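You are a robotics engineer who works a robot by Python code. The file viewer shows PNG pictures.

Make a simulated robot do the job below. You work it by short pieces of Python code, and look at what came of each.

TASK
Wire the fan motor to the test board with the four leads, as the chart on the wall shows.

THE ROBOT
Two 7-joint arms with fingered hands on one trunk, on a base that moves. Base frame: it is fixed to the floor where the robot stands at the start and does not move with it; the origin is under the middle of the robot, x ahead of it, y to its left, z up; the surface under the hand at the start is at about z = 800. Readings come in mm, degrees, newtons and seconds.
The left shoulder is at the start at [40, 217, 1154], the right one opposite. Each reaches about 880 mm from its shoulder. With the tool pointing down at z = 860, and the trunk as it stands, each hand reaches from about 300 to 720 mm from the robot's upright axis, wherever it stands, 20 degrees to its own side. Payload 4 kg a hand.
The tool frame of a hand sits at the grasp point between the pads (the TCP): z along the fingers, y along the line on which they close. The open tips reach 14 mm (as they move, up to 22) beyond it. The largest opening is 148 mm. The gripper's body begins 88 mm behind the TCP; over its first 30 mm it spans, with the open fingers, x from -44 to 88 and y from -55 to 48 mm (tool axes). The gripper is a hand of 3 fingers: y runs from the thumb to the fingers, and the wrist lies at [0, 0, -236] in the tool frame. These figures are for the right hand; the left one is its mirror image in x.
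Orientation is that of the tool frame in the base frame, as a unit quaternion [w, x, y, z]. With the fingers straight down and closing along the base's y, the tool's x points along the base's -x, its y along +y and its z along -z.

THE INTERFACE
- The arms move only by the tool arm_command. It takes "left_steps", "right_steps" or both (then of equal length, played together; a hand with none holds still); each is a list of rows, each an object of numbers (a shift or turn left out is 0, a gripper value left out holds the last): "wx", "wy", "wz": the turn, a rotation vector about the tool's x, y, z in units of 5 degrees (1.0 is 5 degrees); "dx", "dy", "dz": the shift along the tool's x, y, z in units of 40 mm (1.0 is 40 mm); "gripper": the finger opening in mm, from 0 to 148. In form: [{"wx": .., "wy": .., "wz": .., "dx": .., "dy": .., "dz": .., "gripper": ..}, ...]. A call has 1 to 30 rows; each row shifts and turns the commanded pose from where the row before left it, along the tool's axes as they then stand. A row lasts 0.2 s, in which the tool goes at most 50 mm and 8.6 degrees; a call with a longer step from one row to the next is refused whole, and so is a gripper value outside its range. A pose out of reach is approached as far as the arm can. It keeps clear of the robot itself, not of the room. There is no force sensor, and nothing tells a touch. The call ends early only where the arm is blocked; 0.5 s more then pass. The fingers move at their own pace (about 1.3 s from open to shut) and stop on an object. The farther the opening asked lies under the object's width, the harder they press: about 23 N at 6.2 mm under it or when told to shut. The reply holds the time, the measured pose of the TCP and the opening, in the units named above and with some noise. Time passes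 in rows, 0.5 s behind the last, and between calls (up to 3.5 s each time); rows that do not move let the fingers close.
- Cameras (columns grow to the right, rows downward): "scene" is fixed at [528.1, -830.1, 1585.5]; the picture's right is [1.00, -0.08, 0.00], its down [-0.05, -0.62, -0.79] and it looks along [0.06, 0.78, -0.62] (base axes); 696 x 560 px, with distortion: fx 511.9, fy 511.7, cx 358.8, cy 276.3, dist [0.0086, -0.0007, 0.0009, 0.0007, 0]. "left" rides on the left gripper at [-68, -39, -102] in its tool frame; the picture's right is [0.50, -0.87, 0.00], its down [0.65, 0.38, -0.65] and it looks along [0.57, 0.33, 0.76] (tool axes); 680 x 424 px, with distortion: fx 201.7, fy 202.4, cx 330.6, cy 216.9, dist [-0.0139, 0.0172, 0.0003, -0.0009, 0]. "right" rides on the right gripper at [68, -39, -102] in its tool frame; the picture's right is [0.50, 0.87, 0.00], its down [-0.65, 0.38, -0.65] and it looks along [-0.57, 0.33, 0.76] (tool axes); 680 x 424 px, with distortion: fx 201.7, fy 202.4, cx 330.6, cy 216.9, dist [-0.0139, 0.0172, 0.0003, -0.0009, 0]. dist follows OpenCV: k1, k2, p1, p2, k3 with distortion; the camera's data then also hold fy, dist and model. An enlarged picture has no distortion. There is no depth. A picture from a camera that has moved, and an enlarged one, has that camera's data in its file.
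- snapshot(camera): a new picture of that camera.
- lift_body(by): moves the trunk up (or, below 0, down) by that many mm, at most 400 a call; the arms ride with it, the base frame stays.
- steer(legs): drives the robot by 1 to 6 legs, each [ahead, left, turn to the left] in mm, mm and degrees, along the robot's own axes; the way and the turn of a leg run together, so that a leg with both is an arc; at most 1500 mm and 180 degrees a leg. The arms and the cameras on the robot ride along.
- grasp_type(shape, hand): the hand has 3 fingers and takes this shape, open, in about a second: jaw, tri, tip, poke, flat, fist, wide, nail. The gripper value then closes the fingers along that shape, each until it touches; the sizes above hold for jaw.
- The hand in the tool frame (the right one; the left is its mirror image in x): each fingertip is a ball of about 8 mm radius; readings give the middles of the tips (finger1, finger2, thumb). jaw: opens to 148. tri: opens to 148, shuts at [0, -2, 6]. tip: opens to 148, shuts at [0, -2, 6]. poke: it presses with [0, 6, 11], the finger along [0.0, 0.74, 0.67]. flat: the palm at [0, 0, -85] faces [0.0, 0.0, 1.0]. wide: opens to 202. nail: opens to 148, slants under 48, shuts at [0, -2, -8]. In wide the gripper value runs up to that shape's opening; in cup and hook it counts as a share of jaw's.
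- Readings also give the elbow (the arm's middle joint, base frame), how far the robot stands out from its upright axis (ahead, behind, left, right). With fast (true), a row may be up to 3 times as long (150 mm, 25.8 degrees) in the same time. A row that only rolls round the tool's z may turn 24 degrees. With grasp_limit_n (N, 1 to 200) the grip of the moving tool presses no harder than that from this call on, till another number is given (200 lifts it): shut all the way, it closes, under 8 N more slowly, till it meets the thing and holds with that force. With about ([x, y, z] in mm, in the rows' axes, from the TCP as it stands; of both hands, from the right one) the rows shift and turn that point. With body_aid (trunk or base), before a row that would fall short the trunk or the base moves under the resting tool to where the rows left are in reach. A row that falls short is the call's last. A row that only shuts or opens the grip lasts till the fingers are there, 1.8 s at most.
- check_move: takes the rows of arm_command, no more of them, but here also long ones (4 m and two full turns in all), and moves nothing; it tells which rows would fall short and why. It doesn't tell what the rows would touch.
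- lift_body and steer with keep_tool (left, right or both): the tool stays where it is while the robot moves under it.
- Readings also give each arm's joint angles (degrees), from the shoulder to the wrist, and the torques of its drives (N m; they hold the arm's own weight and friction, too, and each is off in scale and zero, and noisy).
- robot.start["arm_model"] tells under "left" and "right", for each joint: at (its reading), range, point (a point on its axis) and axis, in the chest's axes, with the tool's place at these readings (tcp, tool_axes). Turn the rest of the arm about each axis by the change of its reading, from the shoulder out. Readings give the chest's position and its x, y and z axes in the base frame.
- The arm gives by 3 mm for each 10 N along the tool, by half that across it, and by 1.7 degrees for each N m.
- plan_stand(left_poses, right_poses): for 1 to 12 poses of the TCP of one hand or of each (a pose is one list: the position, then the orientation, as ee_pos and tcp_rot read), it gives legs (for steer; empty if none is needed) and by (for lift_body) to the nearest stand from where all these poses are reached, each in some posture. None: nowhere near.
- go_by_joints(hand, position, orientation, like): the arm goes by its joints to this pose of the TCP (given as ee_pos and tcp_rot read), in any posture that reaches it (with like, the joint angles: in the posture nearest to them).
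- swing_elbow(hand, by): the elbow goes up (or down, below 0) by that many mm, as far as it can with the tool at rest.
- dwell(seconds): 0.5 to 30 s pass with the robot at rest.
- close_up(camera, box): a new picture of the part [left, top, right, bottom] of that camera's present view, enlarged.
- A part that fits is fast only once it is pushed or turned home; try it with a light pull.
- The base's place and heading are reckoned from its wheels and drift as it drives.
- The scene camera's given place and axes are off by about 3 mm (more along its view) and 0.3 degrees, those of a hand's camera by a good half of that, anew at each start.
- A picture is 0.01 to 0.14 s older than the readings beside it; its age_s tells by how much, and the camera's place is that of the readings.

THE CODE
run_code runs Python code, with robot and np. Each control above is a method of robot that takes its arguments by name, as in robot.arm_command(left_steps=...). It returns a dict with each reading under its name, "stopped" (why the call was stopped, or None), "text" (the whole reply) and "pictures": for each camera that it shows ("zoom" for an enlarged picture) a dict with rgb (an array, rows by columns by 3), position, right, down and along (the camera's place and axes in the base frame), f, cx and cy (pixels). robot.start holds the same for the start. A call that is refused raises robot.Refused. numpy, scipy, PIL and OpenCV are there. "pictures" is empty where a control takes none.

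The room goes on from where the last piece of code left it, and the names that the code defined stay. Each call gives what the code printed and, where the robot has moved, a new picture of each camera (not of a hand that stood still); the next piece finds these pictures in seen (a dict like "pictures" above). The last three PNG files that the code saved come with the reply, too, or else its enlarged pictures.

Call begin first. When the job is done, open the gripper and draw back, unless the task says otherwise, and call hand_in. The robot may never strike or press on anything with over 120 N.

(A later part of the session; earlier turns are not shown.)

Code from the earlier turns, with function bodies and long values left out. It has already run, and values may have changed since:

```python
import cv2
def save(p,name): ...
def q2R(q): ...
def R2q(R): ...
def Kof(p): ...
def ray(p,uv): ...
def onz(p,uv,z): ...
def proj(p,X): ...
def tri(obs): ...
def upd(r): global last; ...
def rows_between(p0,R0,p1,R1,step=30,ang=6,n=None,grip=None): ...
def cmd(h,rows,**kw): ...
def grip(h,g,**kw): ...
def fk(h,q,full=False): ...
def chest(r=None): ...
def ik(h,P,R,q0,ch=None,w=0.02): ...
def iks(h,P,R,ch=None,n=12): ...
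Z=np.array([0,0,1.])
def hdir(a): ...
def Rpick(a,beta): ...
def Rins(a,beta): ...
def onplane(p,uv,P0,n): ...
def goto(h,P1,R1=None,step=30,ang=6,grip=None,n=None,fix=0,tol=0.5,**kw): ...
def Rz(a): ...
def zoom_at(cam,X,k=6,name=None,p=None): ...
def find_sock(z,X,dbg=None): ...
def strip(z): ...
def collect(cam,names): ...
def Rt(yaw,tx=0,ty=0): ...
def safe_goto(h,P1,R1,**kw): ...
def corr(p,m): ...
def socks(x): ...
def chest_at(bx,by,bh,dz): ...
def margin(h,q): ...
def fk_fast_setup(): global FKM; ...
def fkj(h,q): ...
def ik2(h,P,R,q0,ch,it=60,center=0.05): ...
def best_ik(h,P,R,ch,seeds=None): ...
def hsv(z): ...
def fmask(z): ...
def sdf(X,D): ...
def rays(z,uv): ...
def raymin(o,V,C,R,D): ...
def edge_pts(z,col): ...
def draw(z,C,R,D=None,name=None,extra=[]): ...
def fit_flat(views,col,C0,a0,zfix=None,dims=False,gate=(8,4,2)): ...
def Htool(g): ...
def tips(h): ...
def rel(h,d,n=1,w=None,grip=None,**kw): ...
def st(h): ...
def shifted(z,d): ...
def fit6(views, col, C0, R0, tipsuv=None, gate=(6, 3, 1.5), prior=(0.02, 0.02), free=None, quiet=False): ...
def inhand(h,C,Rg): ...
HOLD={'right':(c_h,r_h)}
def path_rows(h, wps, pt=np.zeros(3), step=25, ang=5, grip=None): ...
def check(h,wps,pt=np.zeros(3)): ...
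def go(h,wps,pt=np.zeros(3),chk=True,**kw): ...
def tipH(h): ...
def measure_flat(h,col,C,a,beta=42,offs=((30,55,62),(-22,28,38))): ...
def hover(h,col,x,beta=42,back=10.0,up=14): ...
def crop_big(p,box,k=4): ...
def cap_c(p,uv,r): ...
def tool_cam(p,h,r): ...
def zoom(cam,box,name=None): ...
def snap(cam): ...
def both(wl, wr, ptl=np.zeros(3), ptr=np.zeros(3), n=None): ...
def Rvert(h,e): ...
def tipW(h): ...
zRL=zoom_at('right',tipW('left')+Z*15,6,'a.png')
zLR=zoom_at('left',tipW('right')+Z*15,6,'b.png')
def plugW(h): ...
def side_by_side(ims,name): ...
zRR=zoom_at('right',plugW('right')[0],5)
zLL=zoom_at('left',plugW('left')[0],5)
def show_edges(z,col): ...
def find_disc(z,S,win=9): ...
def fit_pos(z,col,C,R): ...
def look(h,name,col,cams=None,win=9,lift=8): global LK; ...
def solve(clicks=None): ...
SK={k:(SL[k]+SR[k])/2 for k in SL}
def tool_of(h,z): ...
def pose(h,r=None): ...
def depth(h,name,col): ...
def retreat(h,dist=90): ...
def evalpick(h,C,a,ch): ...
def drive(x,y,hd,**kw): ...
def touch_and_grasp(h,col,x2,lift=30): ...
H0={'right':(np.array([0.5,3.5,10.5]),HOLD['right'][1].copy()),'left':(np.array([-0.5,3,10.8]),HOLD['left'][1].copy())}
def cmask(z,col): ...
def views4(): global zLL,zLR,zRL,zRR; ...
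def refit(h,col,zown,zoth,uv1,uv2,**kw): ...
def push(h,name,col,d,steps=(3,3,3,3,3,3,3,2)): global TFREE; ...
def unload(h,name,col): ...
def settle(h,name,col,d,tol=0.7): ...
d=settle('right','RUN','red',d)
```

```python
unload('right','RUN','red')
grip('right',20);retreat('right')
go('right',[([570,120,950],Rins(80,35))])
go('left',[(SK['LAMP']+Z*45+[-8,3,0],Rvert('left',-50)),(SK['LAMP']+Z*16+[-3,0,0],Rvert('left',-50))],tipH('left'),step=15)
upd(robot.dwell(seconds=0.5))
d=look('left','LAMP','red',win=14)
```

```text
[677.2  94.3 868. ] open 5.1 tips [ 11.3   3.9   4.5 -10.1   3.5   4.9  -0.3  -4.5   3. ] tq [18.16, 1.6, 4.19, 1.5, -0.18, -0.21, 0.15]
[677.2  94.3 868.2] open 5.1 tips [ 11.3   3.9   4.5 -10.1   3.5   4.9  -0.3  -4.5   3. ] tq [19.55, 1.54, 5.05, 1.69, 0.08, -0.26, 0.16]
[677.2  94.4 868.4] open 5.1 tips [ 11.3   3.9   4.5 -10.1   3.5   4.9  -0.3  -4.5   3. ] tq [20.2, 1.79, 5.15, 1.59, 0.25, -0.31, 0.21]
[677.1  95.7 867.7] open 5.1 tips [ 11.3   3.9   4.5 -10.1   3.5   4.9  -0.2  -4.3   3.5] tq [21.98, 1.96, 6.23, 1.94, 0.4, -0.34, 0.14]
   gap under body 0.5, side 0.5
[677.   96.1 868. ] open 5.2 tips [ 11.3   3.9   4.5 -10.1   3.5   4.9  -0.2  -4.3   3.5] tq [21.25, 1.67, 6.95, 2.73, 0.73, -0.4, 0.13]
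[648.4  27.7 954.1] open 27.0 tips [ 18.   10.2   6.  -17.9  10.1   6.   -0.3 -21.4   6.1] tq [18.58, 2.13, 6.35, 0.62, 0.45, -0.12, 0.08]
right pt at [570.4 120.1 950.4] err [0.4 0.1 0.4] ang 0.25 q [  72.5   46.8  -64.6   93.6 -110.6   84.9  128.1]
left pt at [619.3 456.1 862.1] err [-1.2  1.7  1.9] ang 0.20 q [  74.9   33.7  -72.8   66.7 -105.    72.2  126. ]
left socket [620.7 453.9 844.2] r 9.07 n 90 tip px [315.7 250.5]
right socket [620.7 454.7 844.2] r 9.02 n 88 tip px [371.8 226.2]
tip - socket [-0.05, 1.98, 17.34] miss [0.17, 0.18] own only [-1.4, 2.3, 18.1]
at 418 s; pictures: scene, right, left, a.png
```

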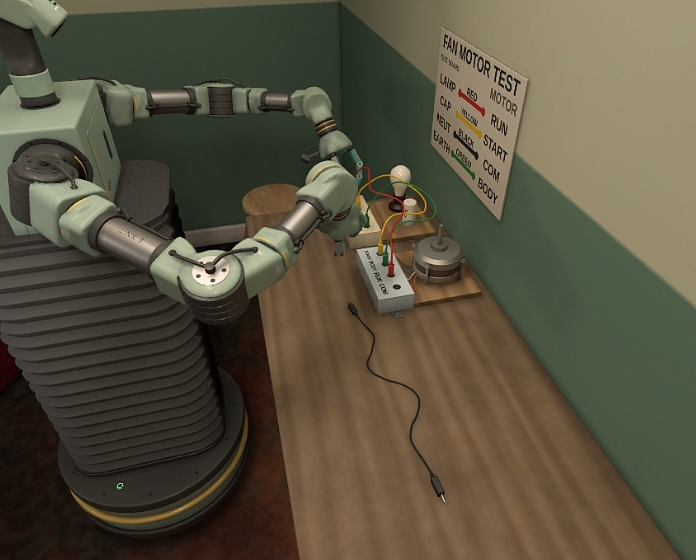

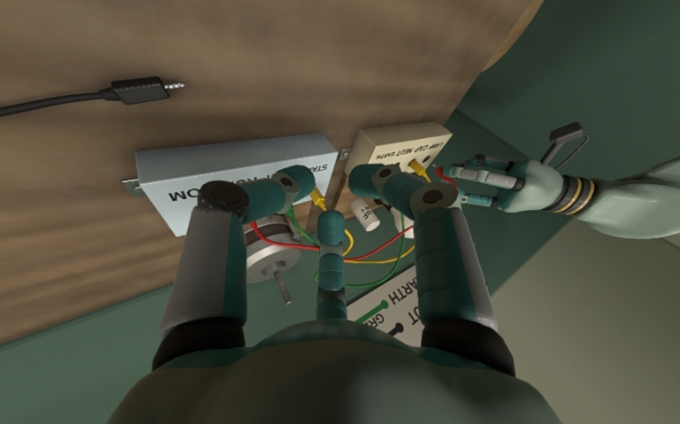

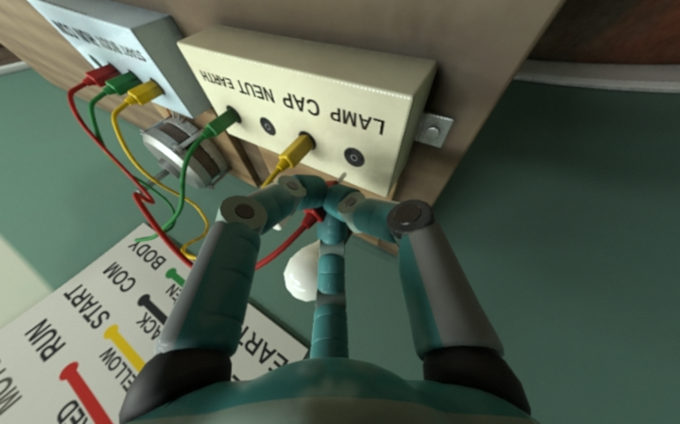

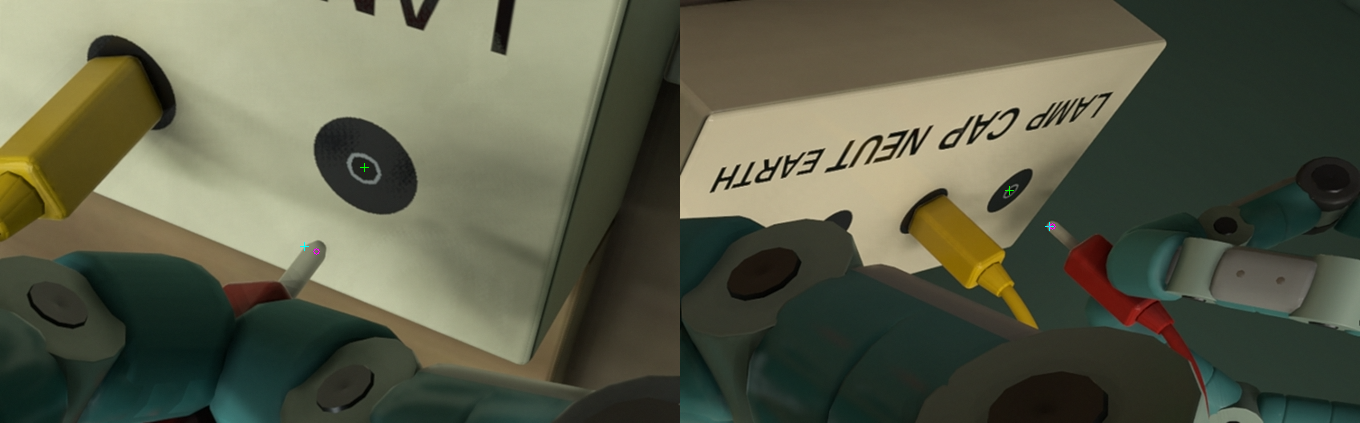

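```python
d=settle('left','LAMP','red',d)
```

```text
left socket [619.6 454.1 844.2] r 8.99 n 84 tip px [340.7 175.9]
right socket [620.6 454.6 844.2] r 9.06 n 83 tip px [338.1 200.4]
tip - socket [-0.17, -1.58, 3.7] miss [0.24, 0.24] own only [-0.3, -1.6, 3.5]
left socket [621.3 454.  844.2] r 8.98 n 84 tip px [350.8 180.7]
right socket [620.5 454.4 844.2] r 9.03 n 85 tip px [339.8 198.1]
tip - socket [-0.66, -0.35, 3.11] miss [0.22, 0.22] own only [-0.7, -0.4, 2.9]
left socket [619.3 453.3 844.2] r 8.99 n 84 tip px [350.8 175.8]
right socket [620.5 454.4 844.2] r 9.04 n 84 tip px [338.2 199.5]
tip - socket [0.12, 0.25, 2.79] miss [0.26, 0.27] own only [-0.1, 0.2, 2.6]
[612.8 462.3 882.9] open 5.3 tips [-9.4  3.1  5.  10.5  4.5  4.2  0.5 -4.2  3.7] tq [21.07, 0.59, 6.96, 2.51, 0.33, -0.06, -0.14]
at 422 s; pictures: scene, left, a.png
```

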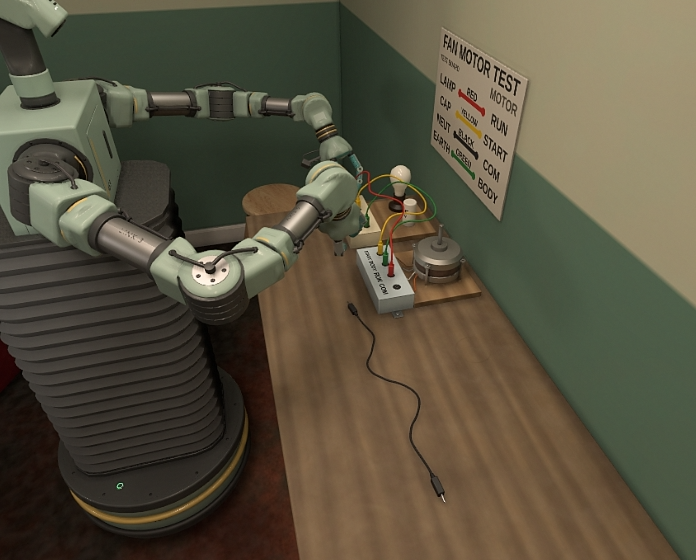

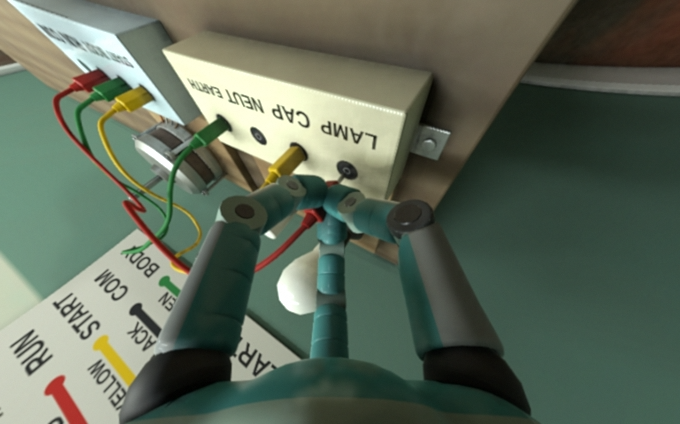

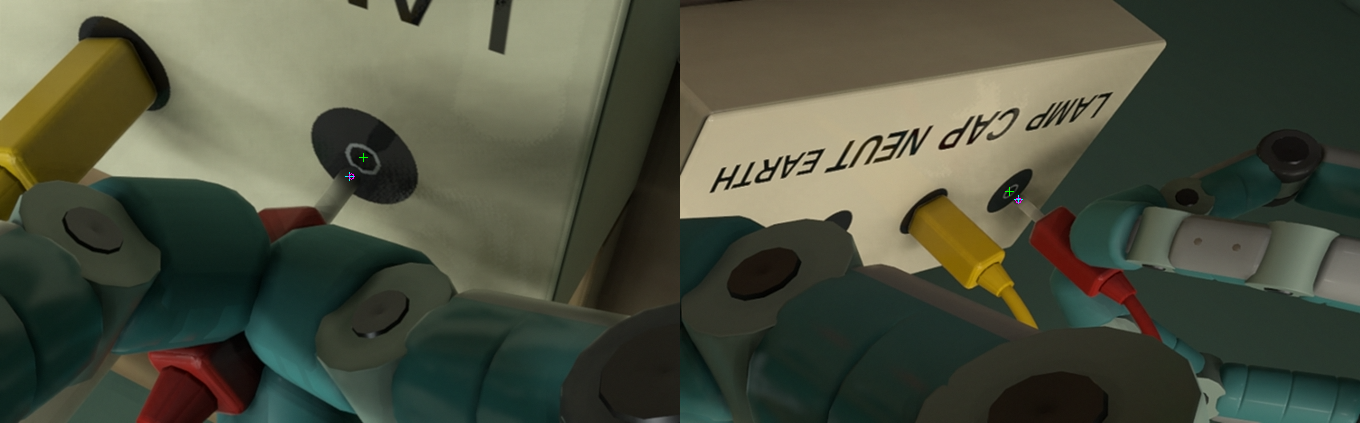

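```python
push('left','LAMP','red',d*[0.6,0.6,1])
```

```text
[614.5 461.2 879.7] open 5.3 tips [-9.4  3.1  5.  10.5  4.5  4.2  0.5 -4.2  3.7] tq [20.55, 1.43, 6.98, 2.62, 0.28, -0.11, -0.1]
   gap under body 12.7, side 0.1
[613.3 461.4 877.7] open 5.3 tips [-9.4  3.1  5.  10.5  4.5  4.2  0.5 -4.2  3.7] tq [19.1, 0.31, 5.99, 1.83, 0.26, -0.01, -0.17]
   gap under body 11.1, side 0.4
[612.6 462.5 873.7] open 5.1 tips [-9.4  3.1  5.  10.5  4.5  4.2  0.5 -4.2  3.7] tq [18.69, 0.41, 5.67, 2.16, 0.15, 0.1, -0.06]
   gap under body 7.6, side 0.0
[613.  461.7 873.3] open 5.1 tips [-9.4  3.1  5.  10.5  4.5  4.2 -0.2 -3.9  2.5] tq [17.33, 0.48, 5.28, 1.93, 0.03, 0.22, -0.06]
   gap under body 6.9, side 0.1
[613.8 462.1 872.6] open 5.1 tips [-9.3  3.5  4.9 10.5  4.5  4.2 -0.2 -3.9  2.5] tq [15.23, -0.36, 3.93, 1.26, -0.02, 0.46, -0.19]
   gap under body 5.8, side 0.1
[613.8 461.3 870.2] open 5.2 tips [-9.3  3.5  4.9 10.5  4.5  4.2 -0.2 -3.9  2.5] tq [13.5, -0.5, 2.88, 1.02, -0.43, 0.56, -0.19]
   gap under body 4.7, side 0.4
[613.1 461.8 866.5] open 5.4 tips [-9.3  3.5  4.9 10.5  4.5  4.2 -0.2 -3.9  2.5] tq [13.77, 0.58, 3.49, 1.32, -0.34, 0.45, -0.09]
   gap under body 0.3, side 0.1
[613.1 462.  866.2] open 5.4 tips [-9.3  3.5  4.9 10.5  4.5  4.2 -0.2 -3.9  2.5] tq [12.72, -0.22, 2.46, 0.75, -0.48, 0.39, -0.13]
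   gap under body 0.3, side 0.1
at 428 s; pictures: scene, left, a.png
```

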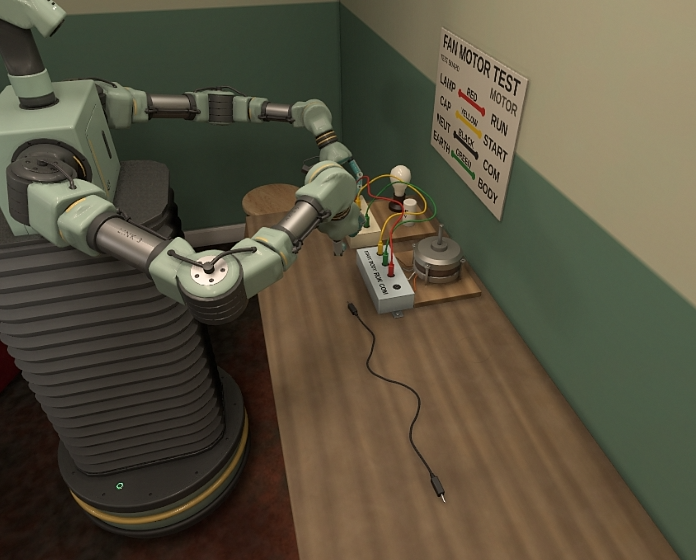

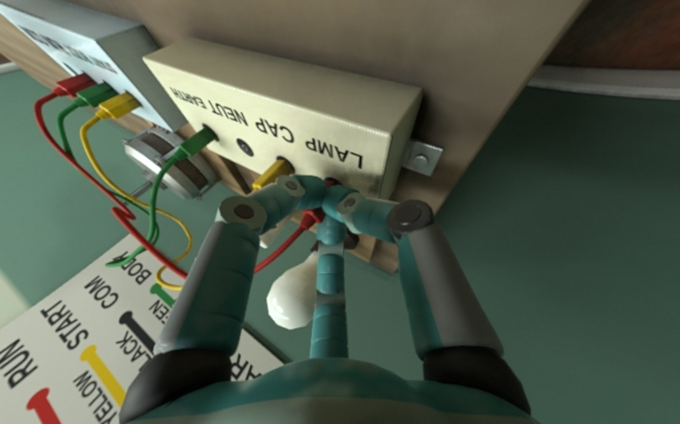

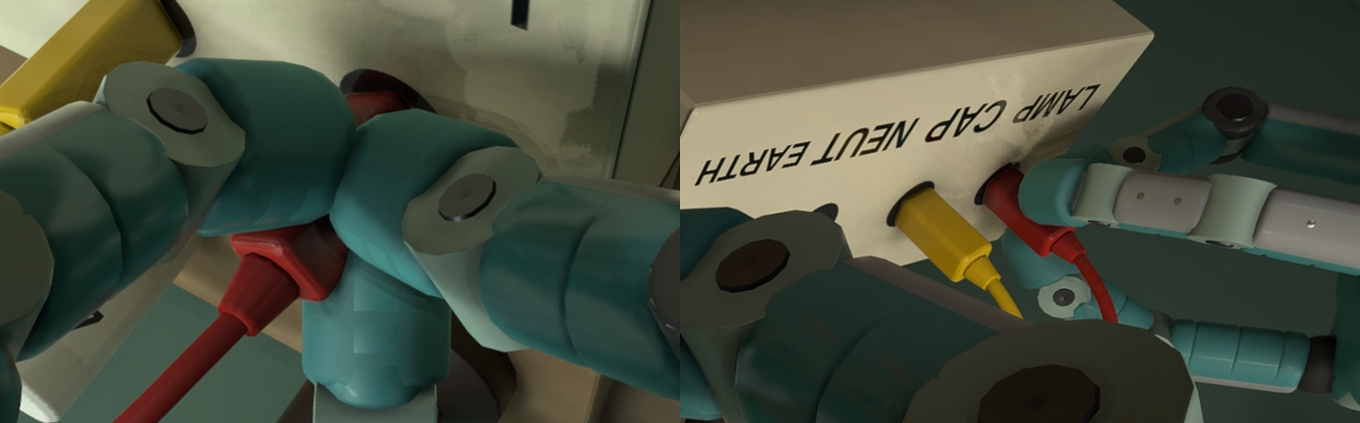

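```python
unload('left','LAMP','red')
grip('left',20);retreat('left')
both(([470,480,1000],Rins(-70,25)),([520,20,1000],Rins(95,25)))
pL=snap('left');pR=snap('right')
zL1=zoom_at('left',[650,340,900],2,'b.png')
drive(50,-240,0)
zs=zoom('scene',[320,150,480,310],'a.png')
```

```text
[613.1 462.  866.7] open 5.4 tips [-9.3  3.5  4.9 10.5  4.5  4.2 -0.2 -3.9  2.5] tq [17.63, 0.89, 4.22, 2.13, 0.09, 0.5, -0.08]
[613.1 462.  867. ] open 5.4 tips [-9.3  3.5  4.9 10.5  4.5  4.2 -0.2 -3.9  2.5] tq [19.64, 0.05, 5.51, 1.98, 0.27, 0.17, -0.11]
[613.5 461.4 866.3] open 5.3 tips [-9.3  3.5  4.9 10.5  4.5  4.2 -0.2 -3.9  2.5] tq [22.14, 0.35, 7.55, 3.09, 0.53, -0.17, -0.04]
   gap under body 0.2, side 0.1
[613.6 461.4 866.3] open 5.3 tips [-9.3  3.5  4.9 10.5  4.5  4.2 -0.4 -3.6  3.5] tq [21.05, -0.76, 7.33, 2.43, 0.64, -0.39, -0.17]
[567.3 517.4 952. ] open 25.1 tips [-18.1   9.6   5.6  18.4  10.4   6.2  -0.1 -21.1   6.3] tq [19.68, 1.59, 7.55, 1.77, 0.39, 0.03, -0.16]
left [ 468.9  479.9 1000.1] err [-1.1 -0.1  0.1] [  89.7   48.2  -78.6   93.9 -104.8   96.3  116.6]
right [521.   18.1 997.4] err [ 1.  -1.9 -2.6] [  84.    57.3  -71.    96.1 -106.7  104.3  102.4]
base [40.5, -233.7, -0.8] [47.6, -230.5, 1158.6]
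at 441 s; pictures: scene, right, left, b.png, a.png
```

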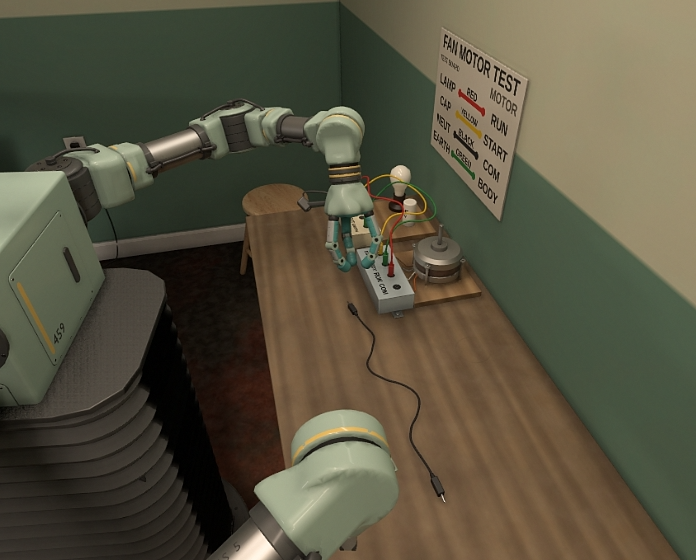

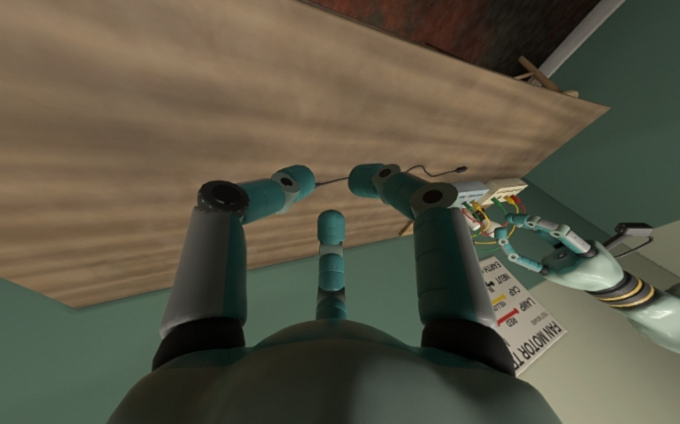

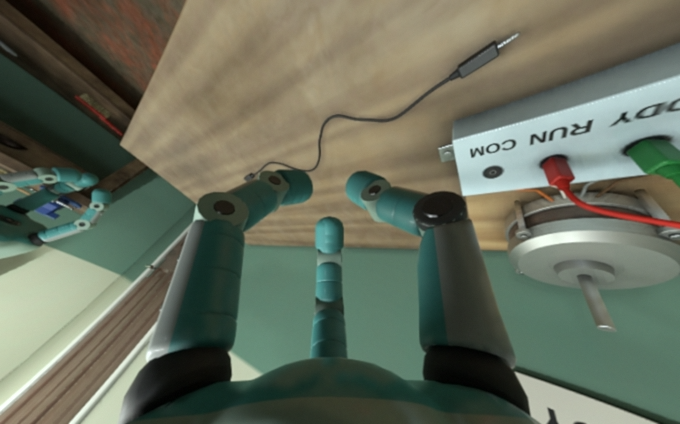

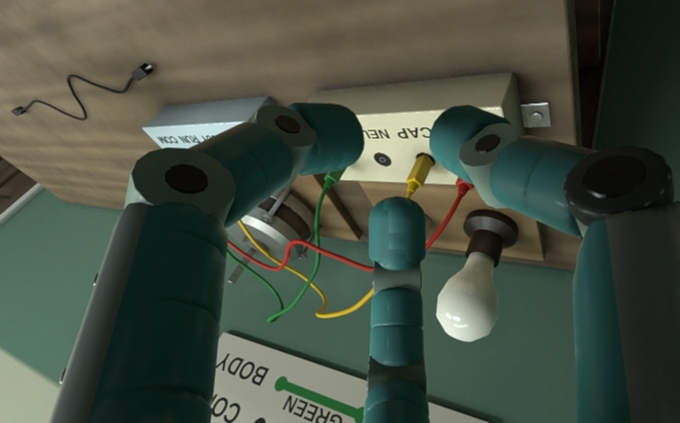

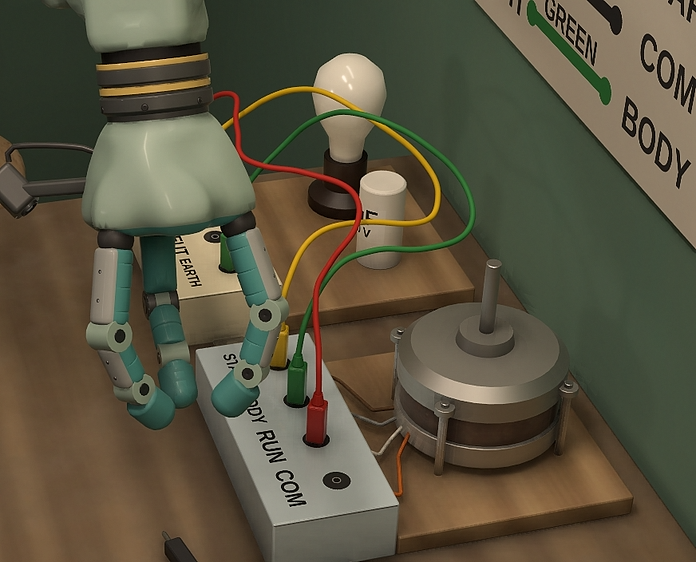

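```python
Rp=Rpick(-76,42)
go('right',[([690,-360,920],Rp)],Htool(24),grip=24)
x,vs=measure_flat('right','black',np.array([692,-402,805.7]),-76,offs=((20,55,62),(-22,28,38)))
side_by_side([show_edges(v,'black') for v in vs],'c.png')
```

```text
right pt at [ 691.3 -361.   920. ] err [ 1.3 -1.  -0. ] ang 0.15 q [  94.4   -9.2 -123.1   43.6 -143.2  121.9   83.8]
right pt at [ 698.4 -344.   866.5] err [ 0.3 -0.2 -1.2] ang 0.30 q [  84.2  -17.4 -124.1   23.  -143.9  115.7   80.1]
right pt at [ 660.4 -379.3  844.6] err [-3.5  0.8  0.9] ang 0.35 q [  89.    -4.3 -123.2   54.5 -145.6  119.    96.5]
fit [694.12, -403.82, 801.03, -76.33, 28.5, 11.4, 11.1, 1.2, 8.0, 4.3, 3.05] n [128, 96] rms 0.84
at 449 s; pictures: scene, right, a.png, b.png, c.png
```

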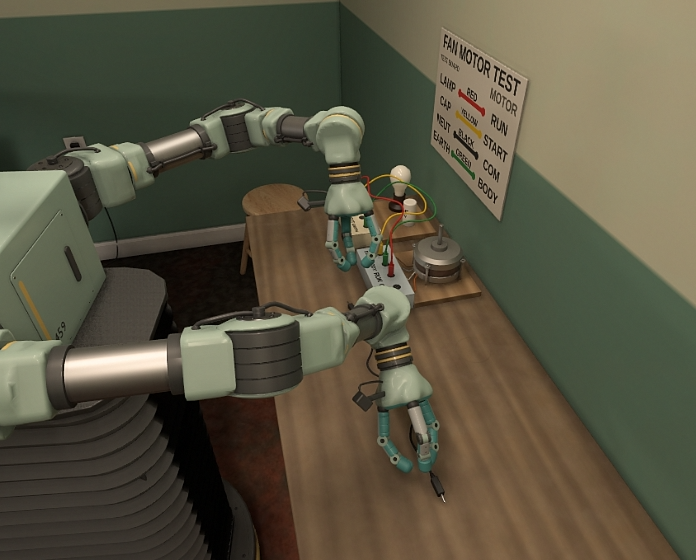

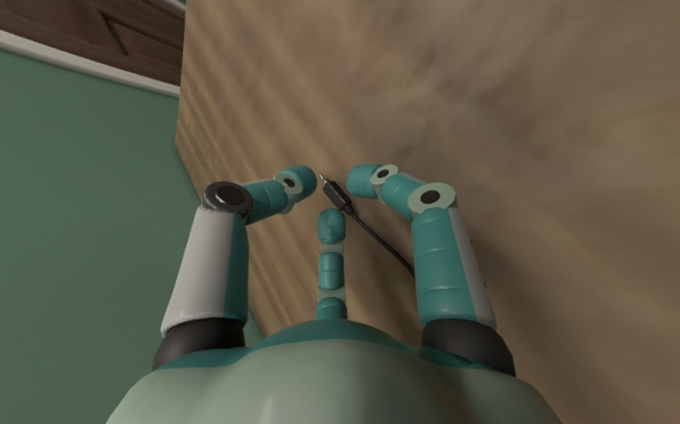

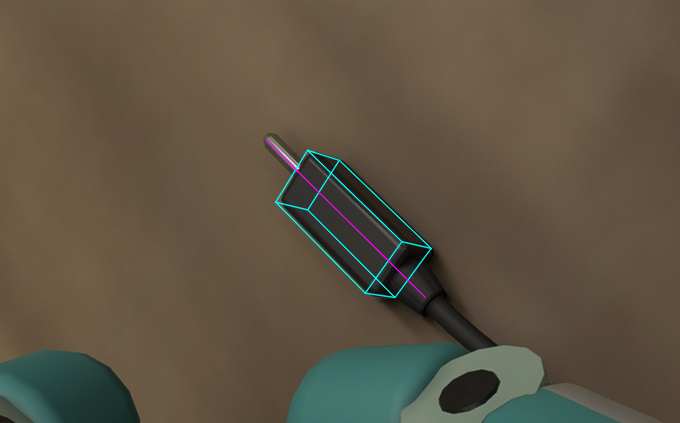

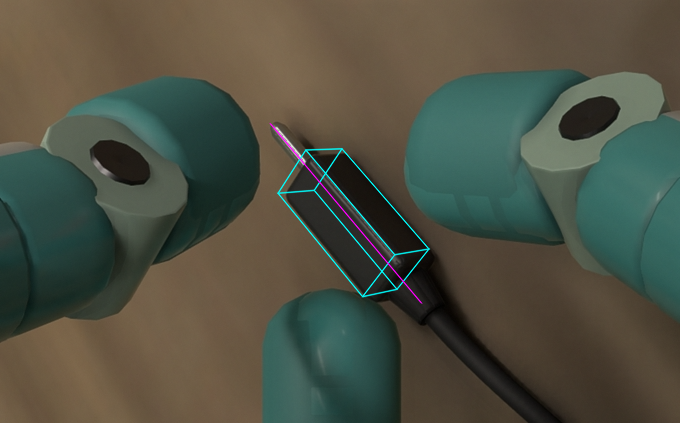

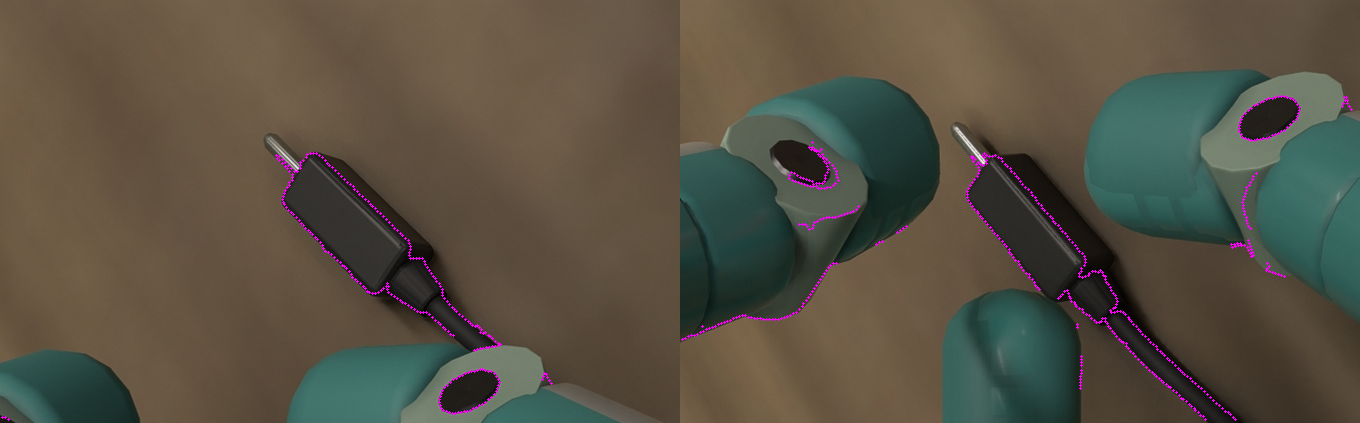

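```python
_cm2=cmask
def cmask(z,col):
    if col!='black': return _cm2(z,col)
    h,s,v=hsv(z).transpose(2,0,1)
    m=((s<70)&(v<KV[0]))|(v<KV[1])
    return cv2.morphologyEx(m.astype(np.uint8),cv2.MORPH_OPEN,np.ones((5,5),np.uint8))
KV=[80,42]
side_by_side([show_edges(v,'black') for v in vs],'c.png')
x=fit_flat(vs,'black',x[:3],x[3])
x=fit_flat(vs,'black',x[:3],x[3],zfix=805.3)
x2=hover('right','black',x,back=8.0)
```

```text
fit [693.45, -402.69, 801.24, -76.4, 28.5, 11.4, 11.1, 1.2, 8.0, 4.3, 3.05] n [119, 107] rms 0.65
fit [690.87, -400.79, 805.3, -77.47, 28.5, 11.4, 11.1, 1.2, 8.0, 4.3, 3.05] n [101, 110] rms 0.71
right pt at [ 691.9 -394.1  818.7] err [ 2.7 -1.1 -0.6] ang 0.29 q [  82.2   -9.  -123.7   34.1 -145.1  112.4   89.2]
fit [691.3, -399.66, 805.3, -76.24, 28.5, 11.4, 11.1, 1.2, 8.0, 4.3, 3.05] n [124] rms 0.53
offset along, across -2.5 -1.9 height 13.7
fit [690.79, -400.82, 805.3, -76.53, 28.5, 11.4, 11.1, 1.2, 8.0, 4.3, 3.05] n [126] rms 0.54
offset along, across -0.2 0.2 height 14.7
at 452 s; pictures: scene, right, c.png, a.png
```

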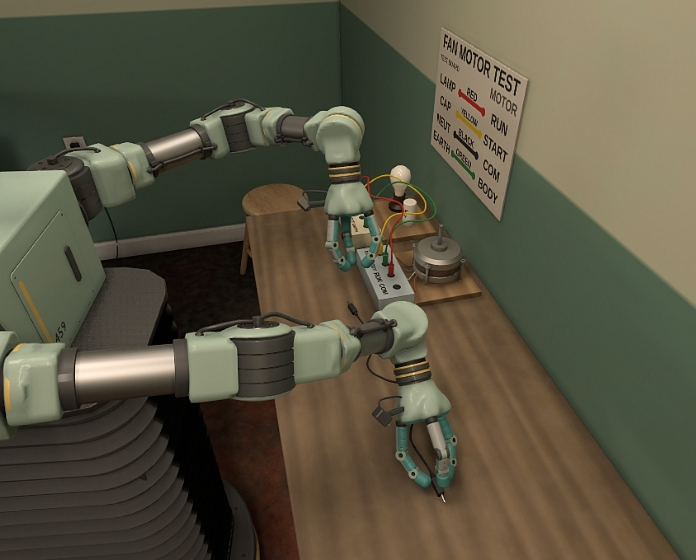

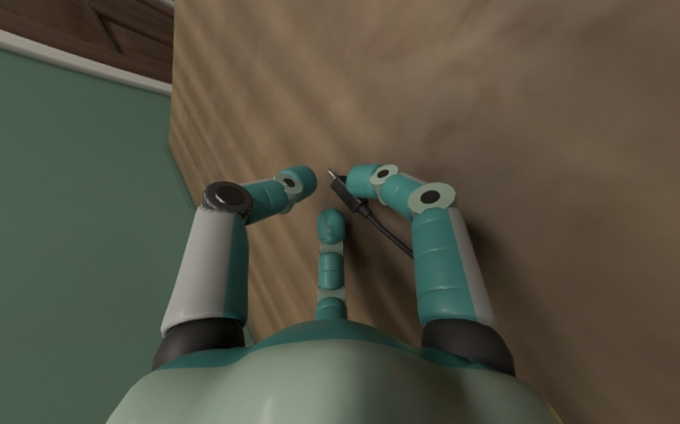

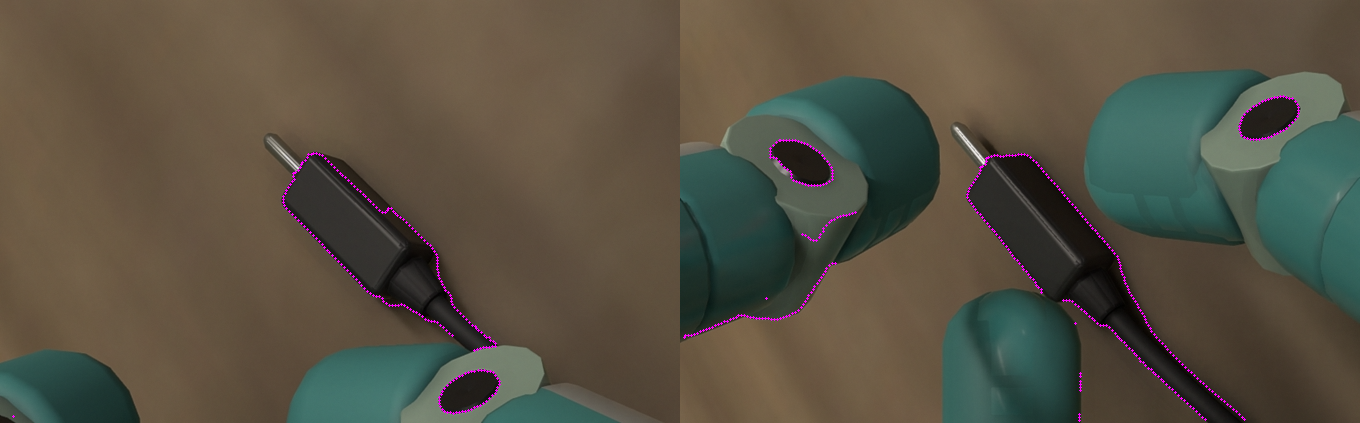

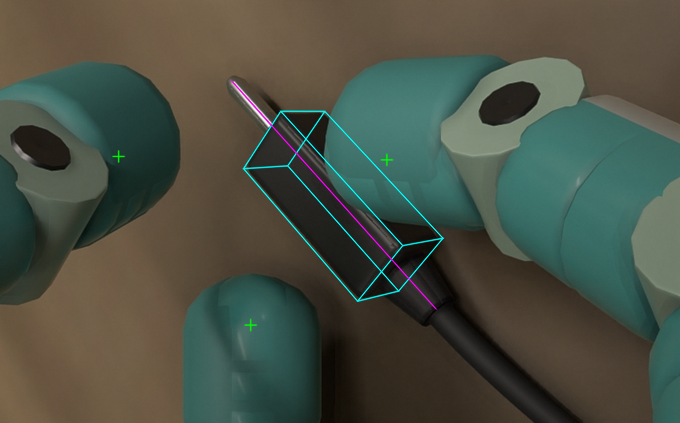

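```python
zR=touch_and_grasp('right','black',x2)
```

```text
[ 690.1 -393.6  821.9] open 23.5 tips [ 17.    9.9   5.2 -17.    9.5   6.6  -0.2 -19.8   6.1] tq [22.55, -1.69, 2.63, -2.48, -0.44, -0.05, 0.13]
[ 689.6 -393.8  819.3] open 23.2 tips [ 17.4   9.    6.2 -16.9   9.1   6.3  -0.2 -19.8   6.1] tq [20.97, -2.84, 2.69, -3.04, -0.1, -0.16, 0.09]
[ 688.9 -393.8  819.1] open 23.3 tips [ 16.4   7.9   6.3 -16.4   9.2   5.2  -0.2 -19.8   6.1] tq [19.55, -1.37, 2.87, -1.52, 0.12, -0.11, 0.08]
[ 688.5 -393.8  818.8] open 23.5 tips [ 16.7   8.2   5.6 -17.1   8.1   5.   -0.2 -19.8   6.1] tq [16.46, -2.18, 2.85, -1.58, 0.57, -0.39, 0.07]
[ 688.8 -393.5  818.8] open 23.1 tips [ 17.4   8.    6.5 -17.5   7.9   6.4  -0.2 -19.8   6.1] tq [14.57, -2.1, 3.09, -1.58, 1.04, -0.4, 0.08]
pressed 9.0 F 13.1 tips [[673.0, -396.8, 807.4], [707.1, -389.3, 807.7]]
[ 691.  -393.8  814.1] open 6.9 tips [ 10.2   2.1   5.3 -10.9   1.5   4.9   0.5  -7.2   3.9] tq [19.14, -2.15, 2.63, -2.39, 0.28, 0.07, 0.14]
[ 688.5 -393.8  842.9] open 6.2 tips [  9.9   2.9   4.7 -10.6   3.    5.1  -0.4  -4.4   3.5] tq [22.48, -1.94, 3.0, -3.43, -0.38, 0.0, 0.07]
at 461 s; pictures: scene, right, b.png
```

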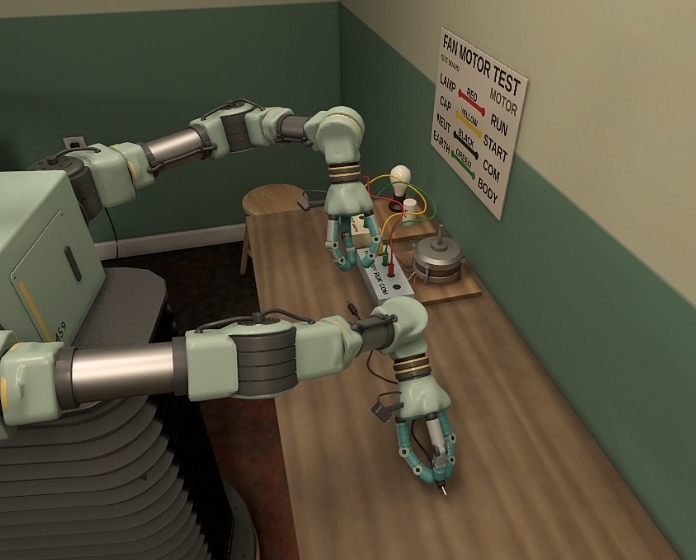

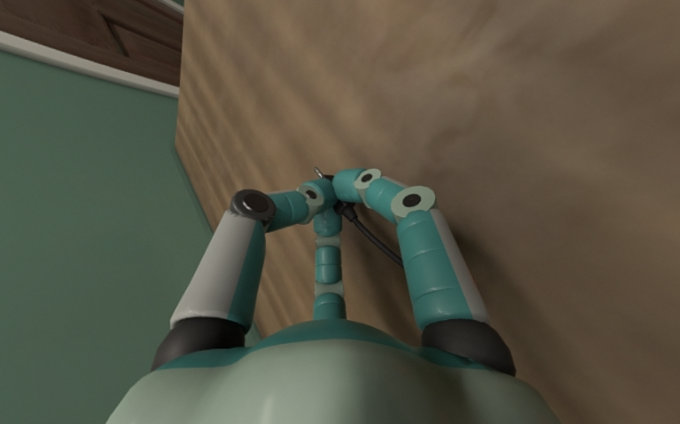

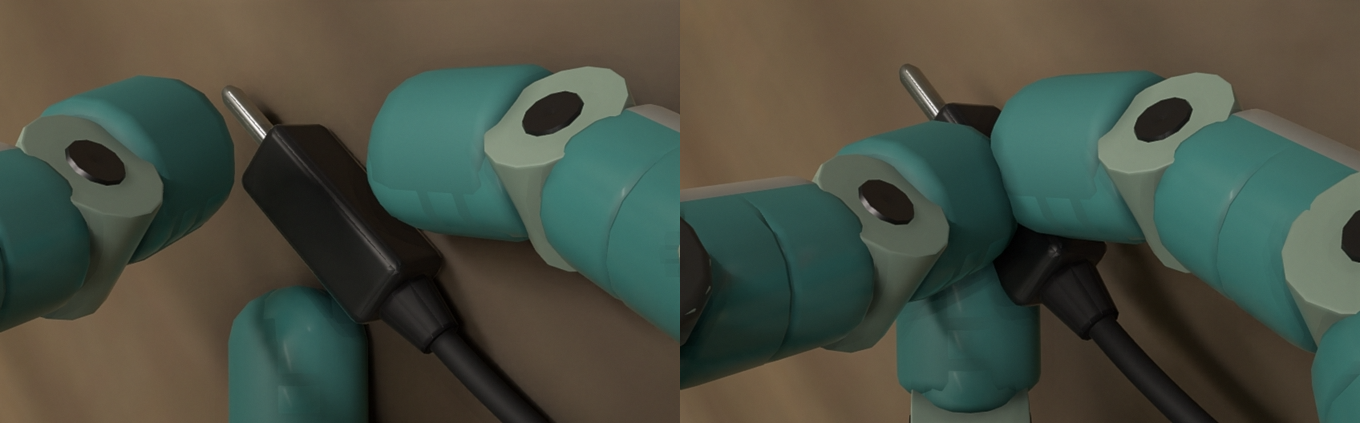

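```python
HOLD['right']=H0['right']
P,R=pose('right')
go('right',[([690,-402,870],R),([640,-350,880],Rins(100,38.5))],tipH('right'));st('right')
def k1look():
    z=zoom('scene',[300,260,420,360],'a.png');return z
go('right',[([610,-420,880],Rins(95,38.5))],tipH('right'),step=10);st('right')
zk=k1look()
```

```text
right pt at [ 638.7 -348.9  880.6] err [-1.3  1.1  0.6] ang 0.30 q [  74.6   29.1  -68.    59.6 -103.1  101.2   74.7]
[ 642.3 -360.5  915.9] open 5.1 tips [  9.9   2.9   4.7 -10.9   4.5   4.9  -0.1  -4.5   4. ] tq [22.44, 0.11, 5.81, 1.1, 0.67, 0.05, 0.09]
right pt at [ 610.7 -421.7  879.7] err [ 0.7 -1.7 -0.3] ang 0.28 q [  71.4   41.4  -65.1   71.5 -102.1  100.    79.2]
[ 613.  -433.6  913.8] open 5.1 tips [  9.9   2.9   4.7 -10.9   4.5   4.9  -0.1  -4.5   4. ] tq [20.25, 1.33, 5.67, 1.26, 0.63, 0.12, 0.06]
at 469 s; pictures: scene, right, a.png
```

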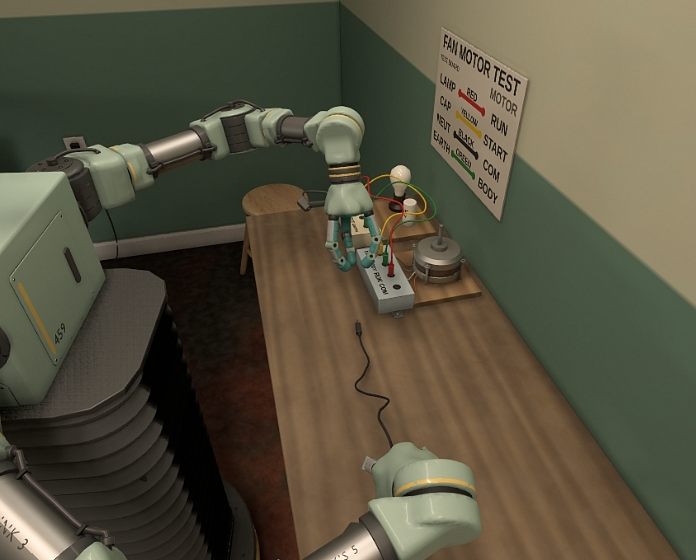

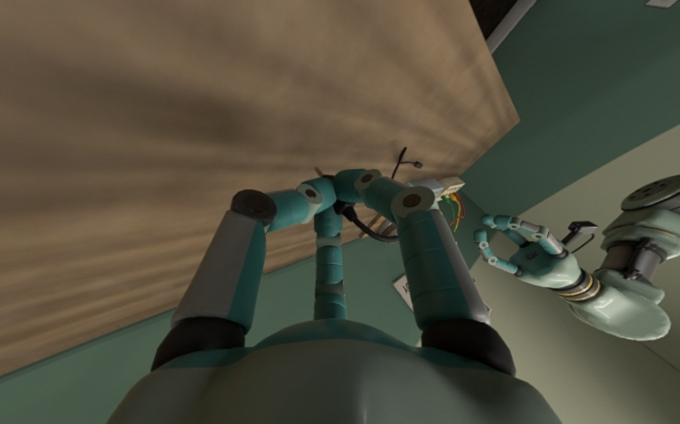

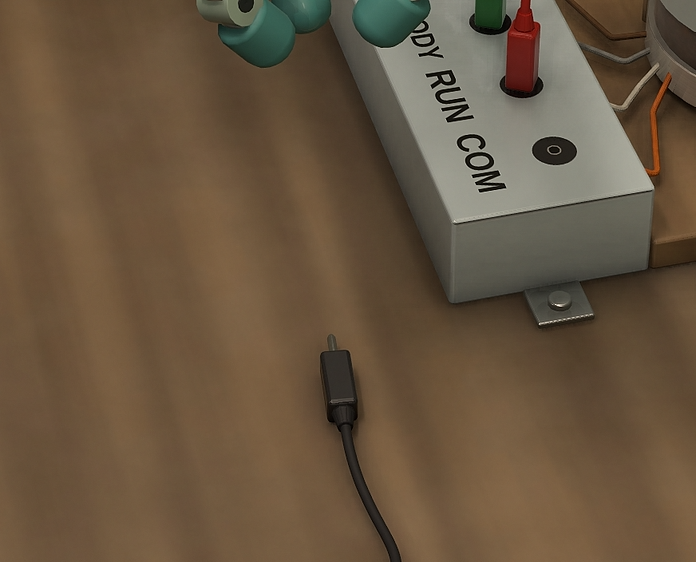

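```python
go('right',[([608,-400,880],Rins(95,38.5))],tipH('right'),step=10)
zk=k1look();p1=onz(zk,(332,337),805);p2=onz(zk,(345,428),805);print(p1,p2)
a=np.degrees(np.arctan2(*(p1-p2)[[1,0]]));C=p1-hdir(a)*28.5+[3,0,1];print(a,C)
print([(by,int(evalpick('left',C,a,chest_at(10-by*0.175,by,0,0)))) for by in (-230,-280,-330)], evalpick('left',C,a,chest()))
Rp=Rpick(a,42)
print(check('left',[(C+[10,-20,130],Rp),(C+[25,-52,62],Rp),(C+[-20,-30,38],Rp),(C+[0,-8,0],Rp)],Htool(24)))
```

```text
right pt at [ 607.7 -399.5  880.6] err [-0.3  0.5  0.6] ang 0.19 q [  71.    40.1  -64.6   74.2 -102.8   98.4   83.5]
[590.8   0.4 805. ] [591.8 -50.4 805. ]
91.1759730890332 [594.4 -28.1 806. ]
[(-230, 20), (-280, 19), (-330, 18)] 20.303999314682116
True
at 470 s; pictures: scene, right, a.png
```

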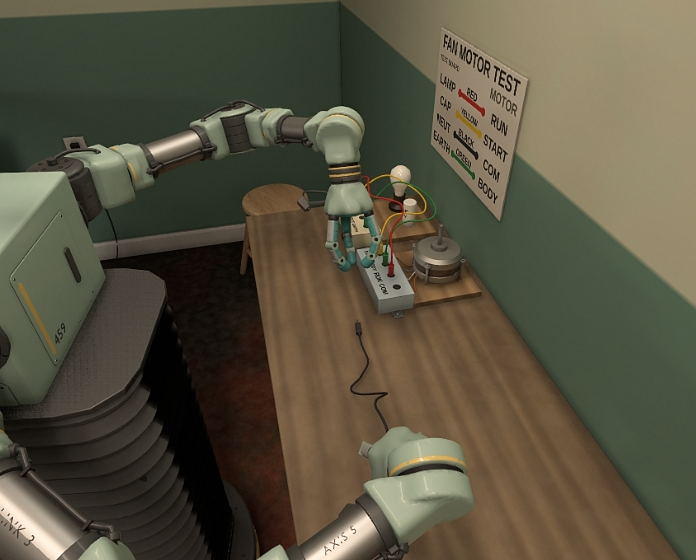

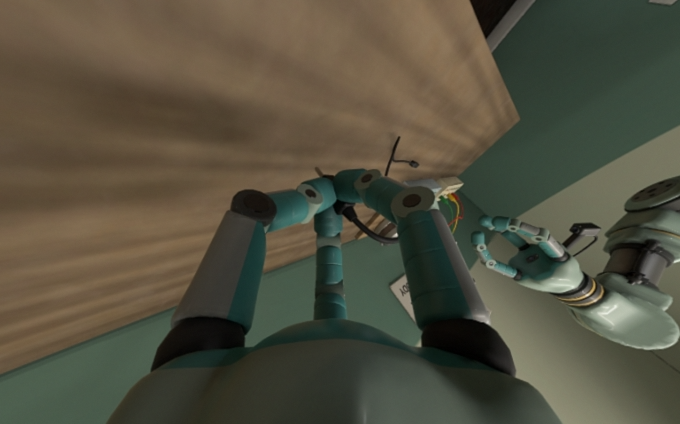

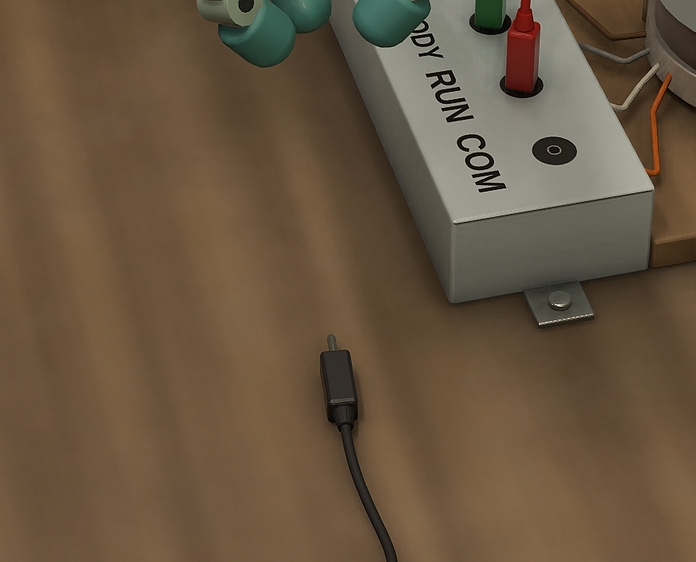

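```python
go('left',[(C+[0,-15,130],Rp)],Htool(24),grip=24)
x,vs=measure_flat('left','black',C,a,offs=((25,48,62),(-22,28,38)))
side_by_side([show_edges(v,'black') for v in vs],'c.png');st('right')
```

```text
left pt at [596.2 -44.6 935.8] err [ 1.9 -1.5 -0.2] ang 0.19 q [ 104.8    4.1 -127.7   74.9 -132.2  130.   107. ]
left pt at [619.7 -75.2 868.1] err [-0.6  0.4  0.1] ang 0.24 q [  94.6   -3.5 -129.1   58.2 -133.   126.   104.8]
left pt at [571.9 -54.9 844. ] err [-1.1  1.7 -0. ] ang 0.59 q [  94.2    2.7 -127.6   75.4 -135.7  126.1  117.9]
fit [587.64, -25.02, 811.55, 99.42, 28.5, 11.4, 11.1, 1.2, 8.0, 4.3, 3.05] n [140, 129] rms 1.08
[ 609.5 -410.6  914.6] open 5.2 tips [  9.9   2.9   4.7 -10.9   4.5   4.9  -0.1  -4.5   4. ] tq [19.82, 1.85, 6.42, 1.21, 0.64, -0.01, 0.14]
at 477 s; pictures: scene, left, a.png, b.png, c.png
```

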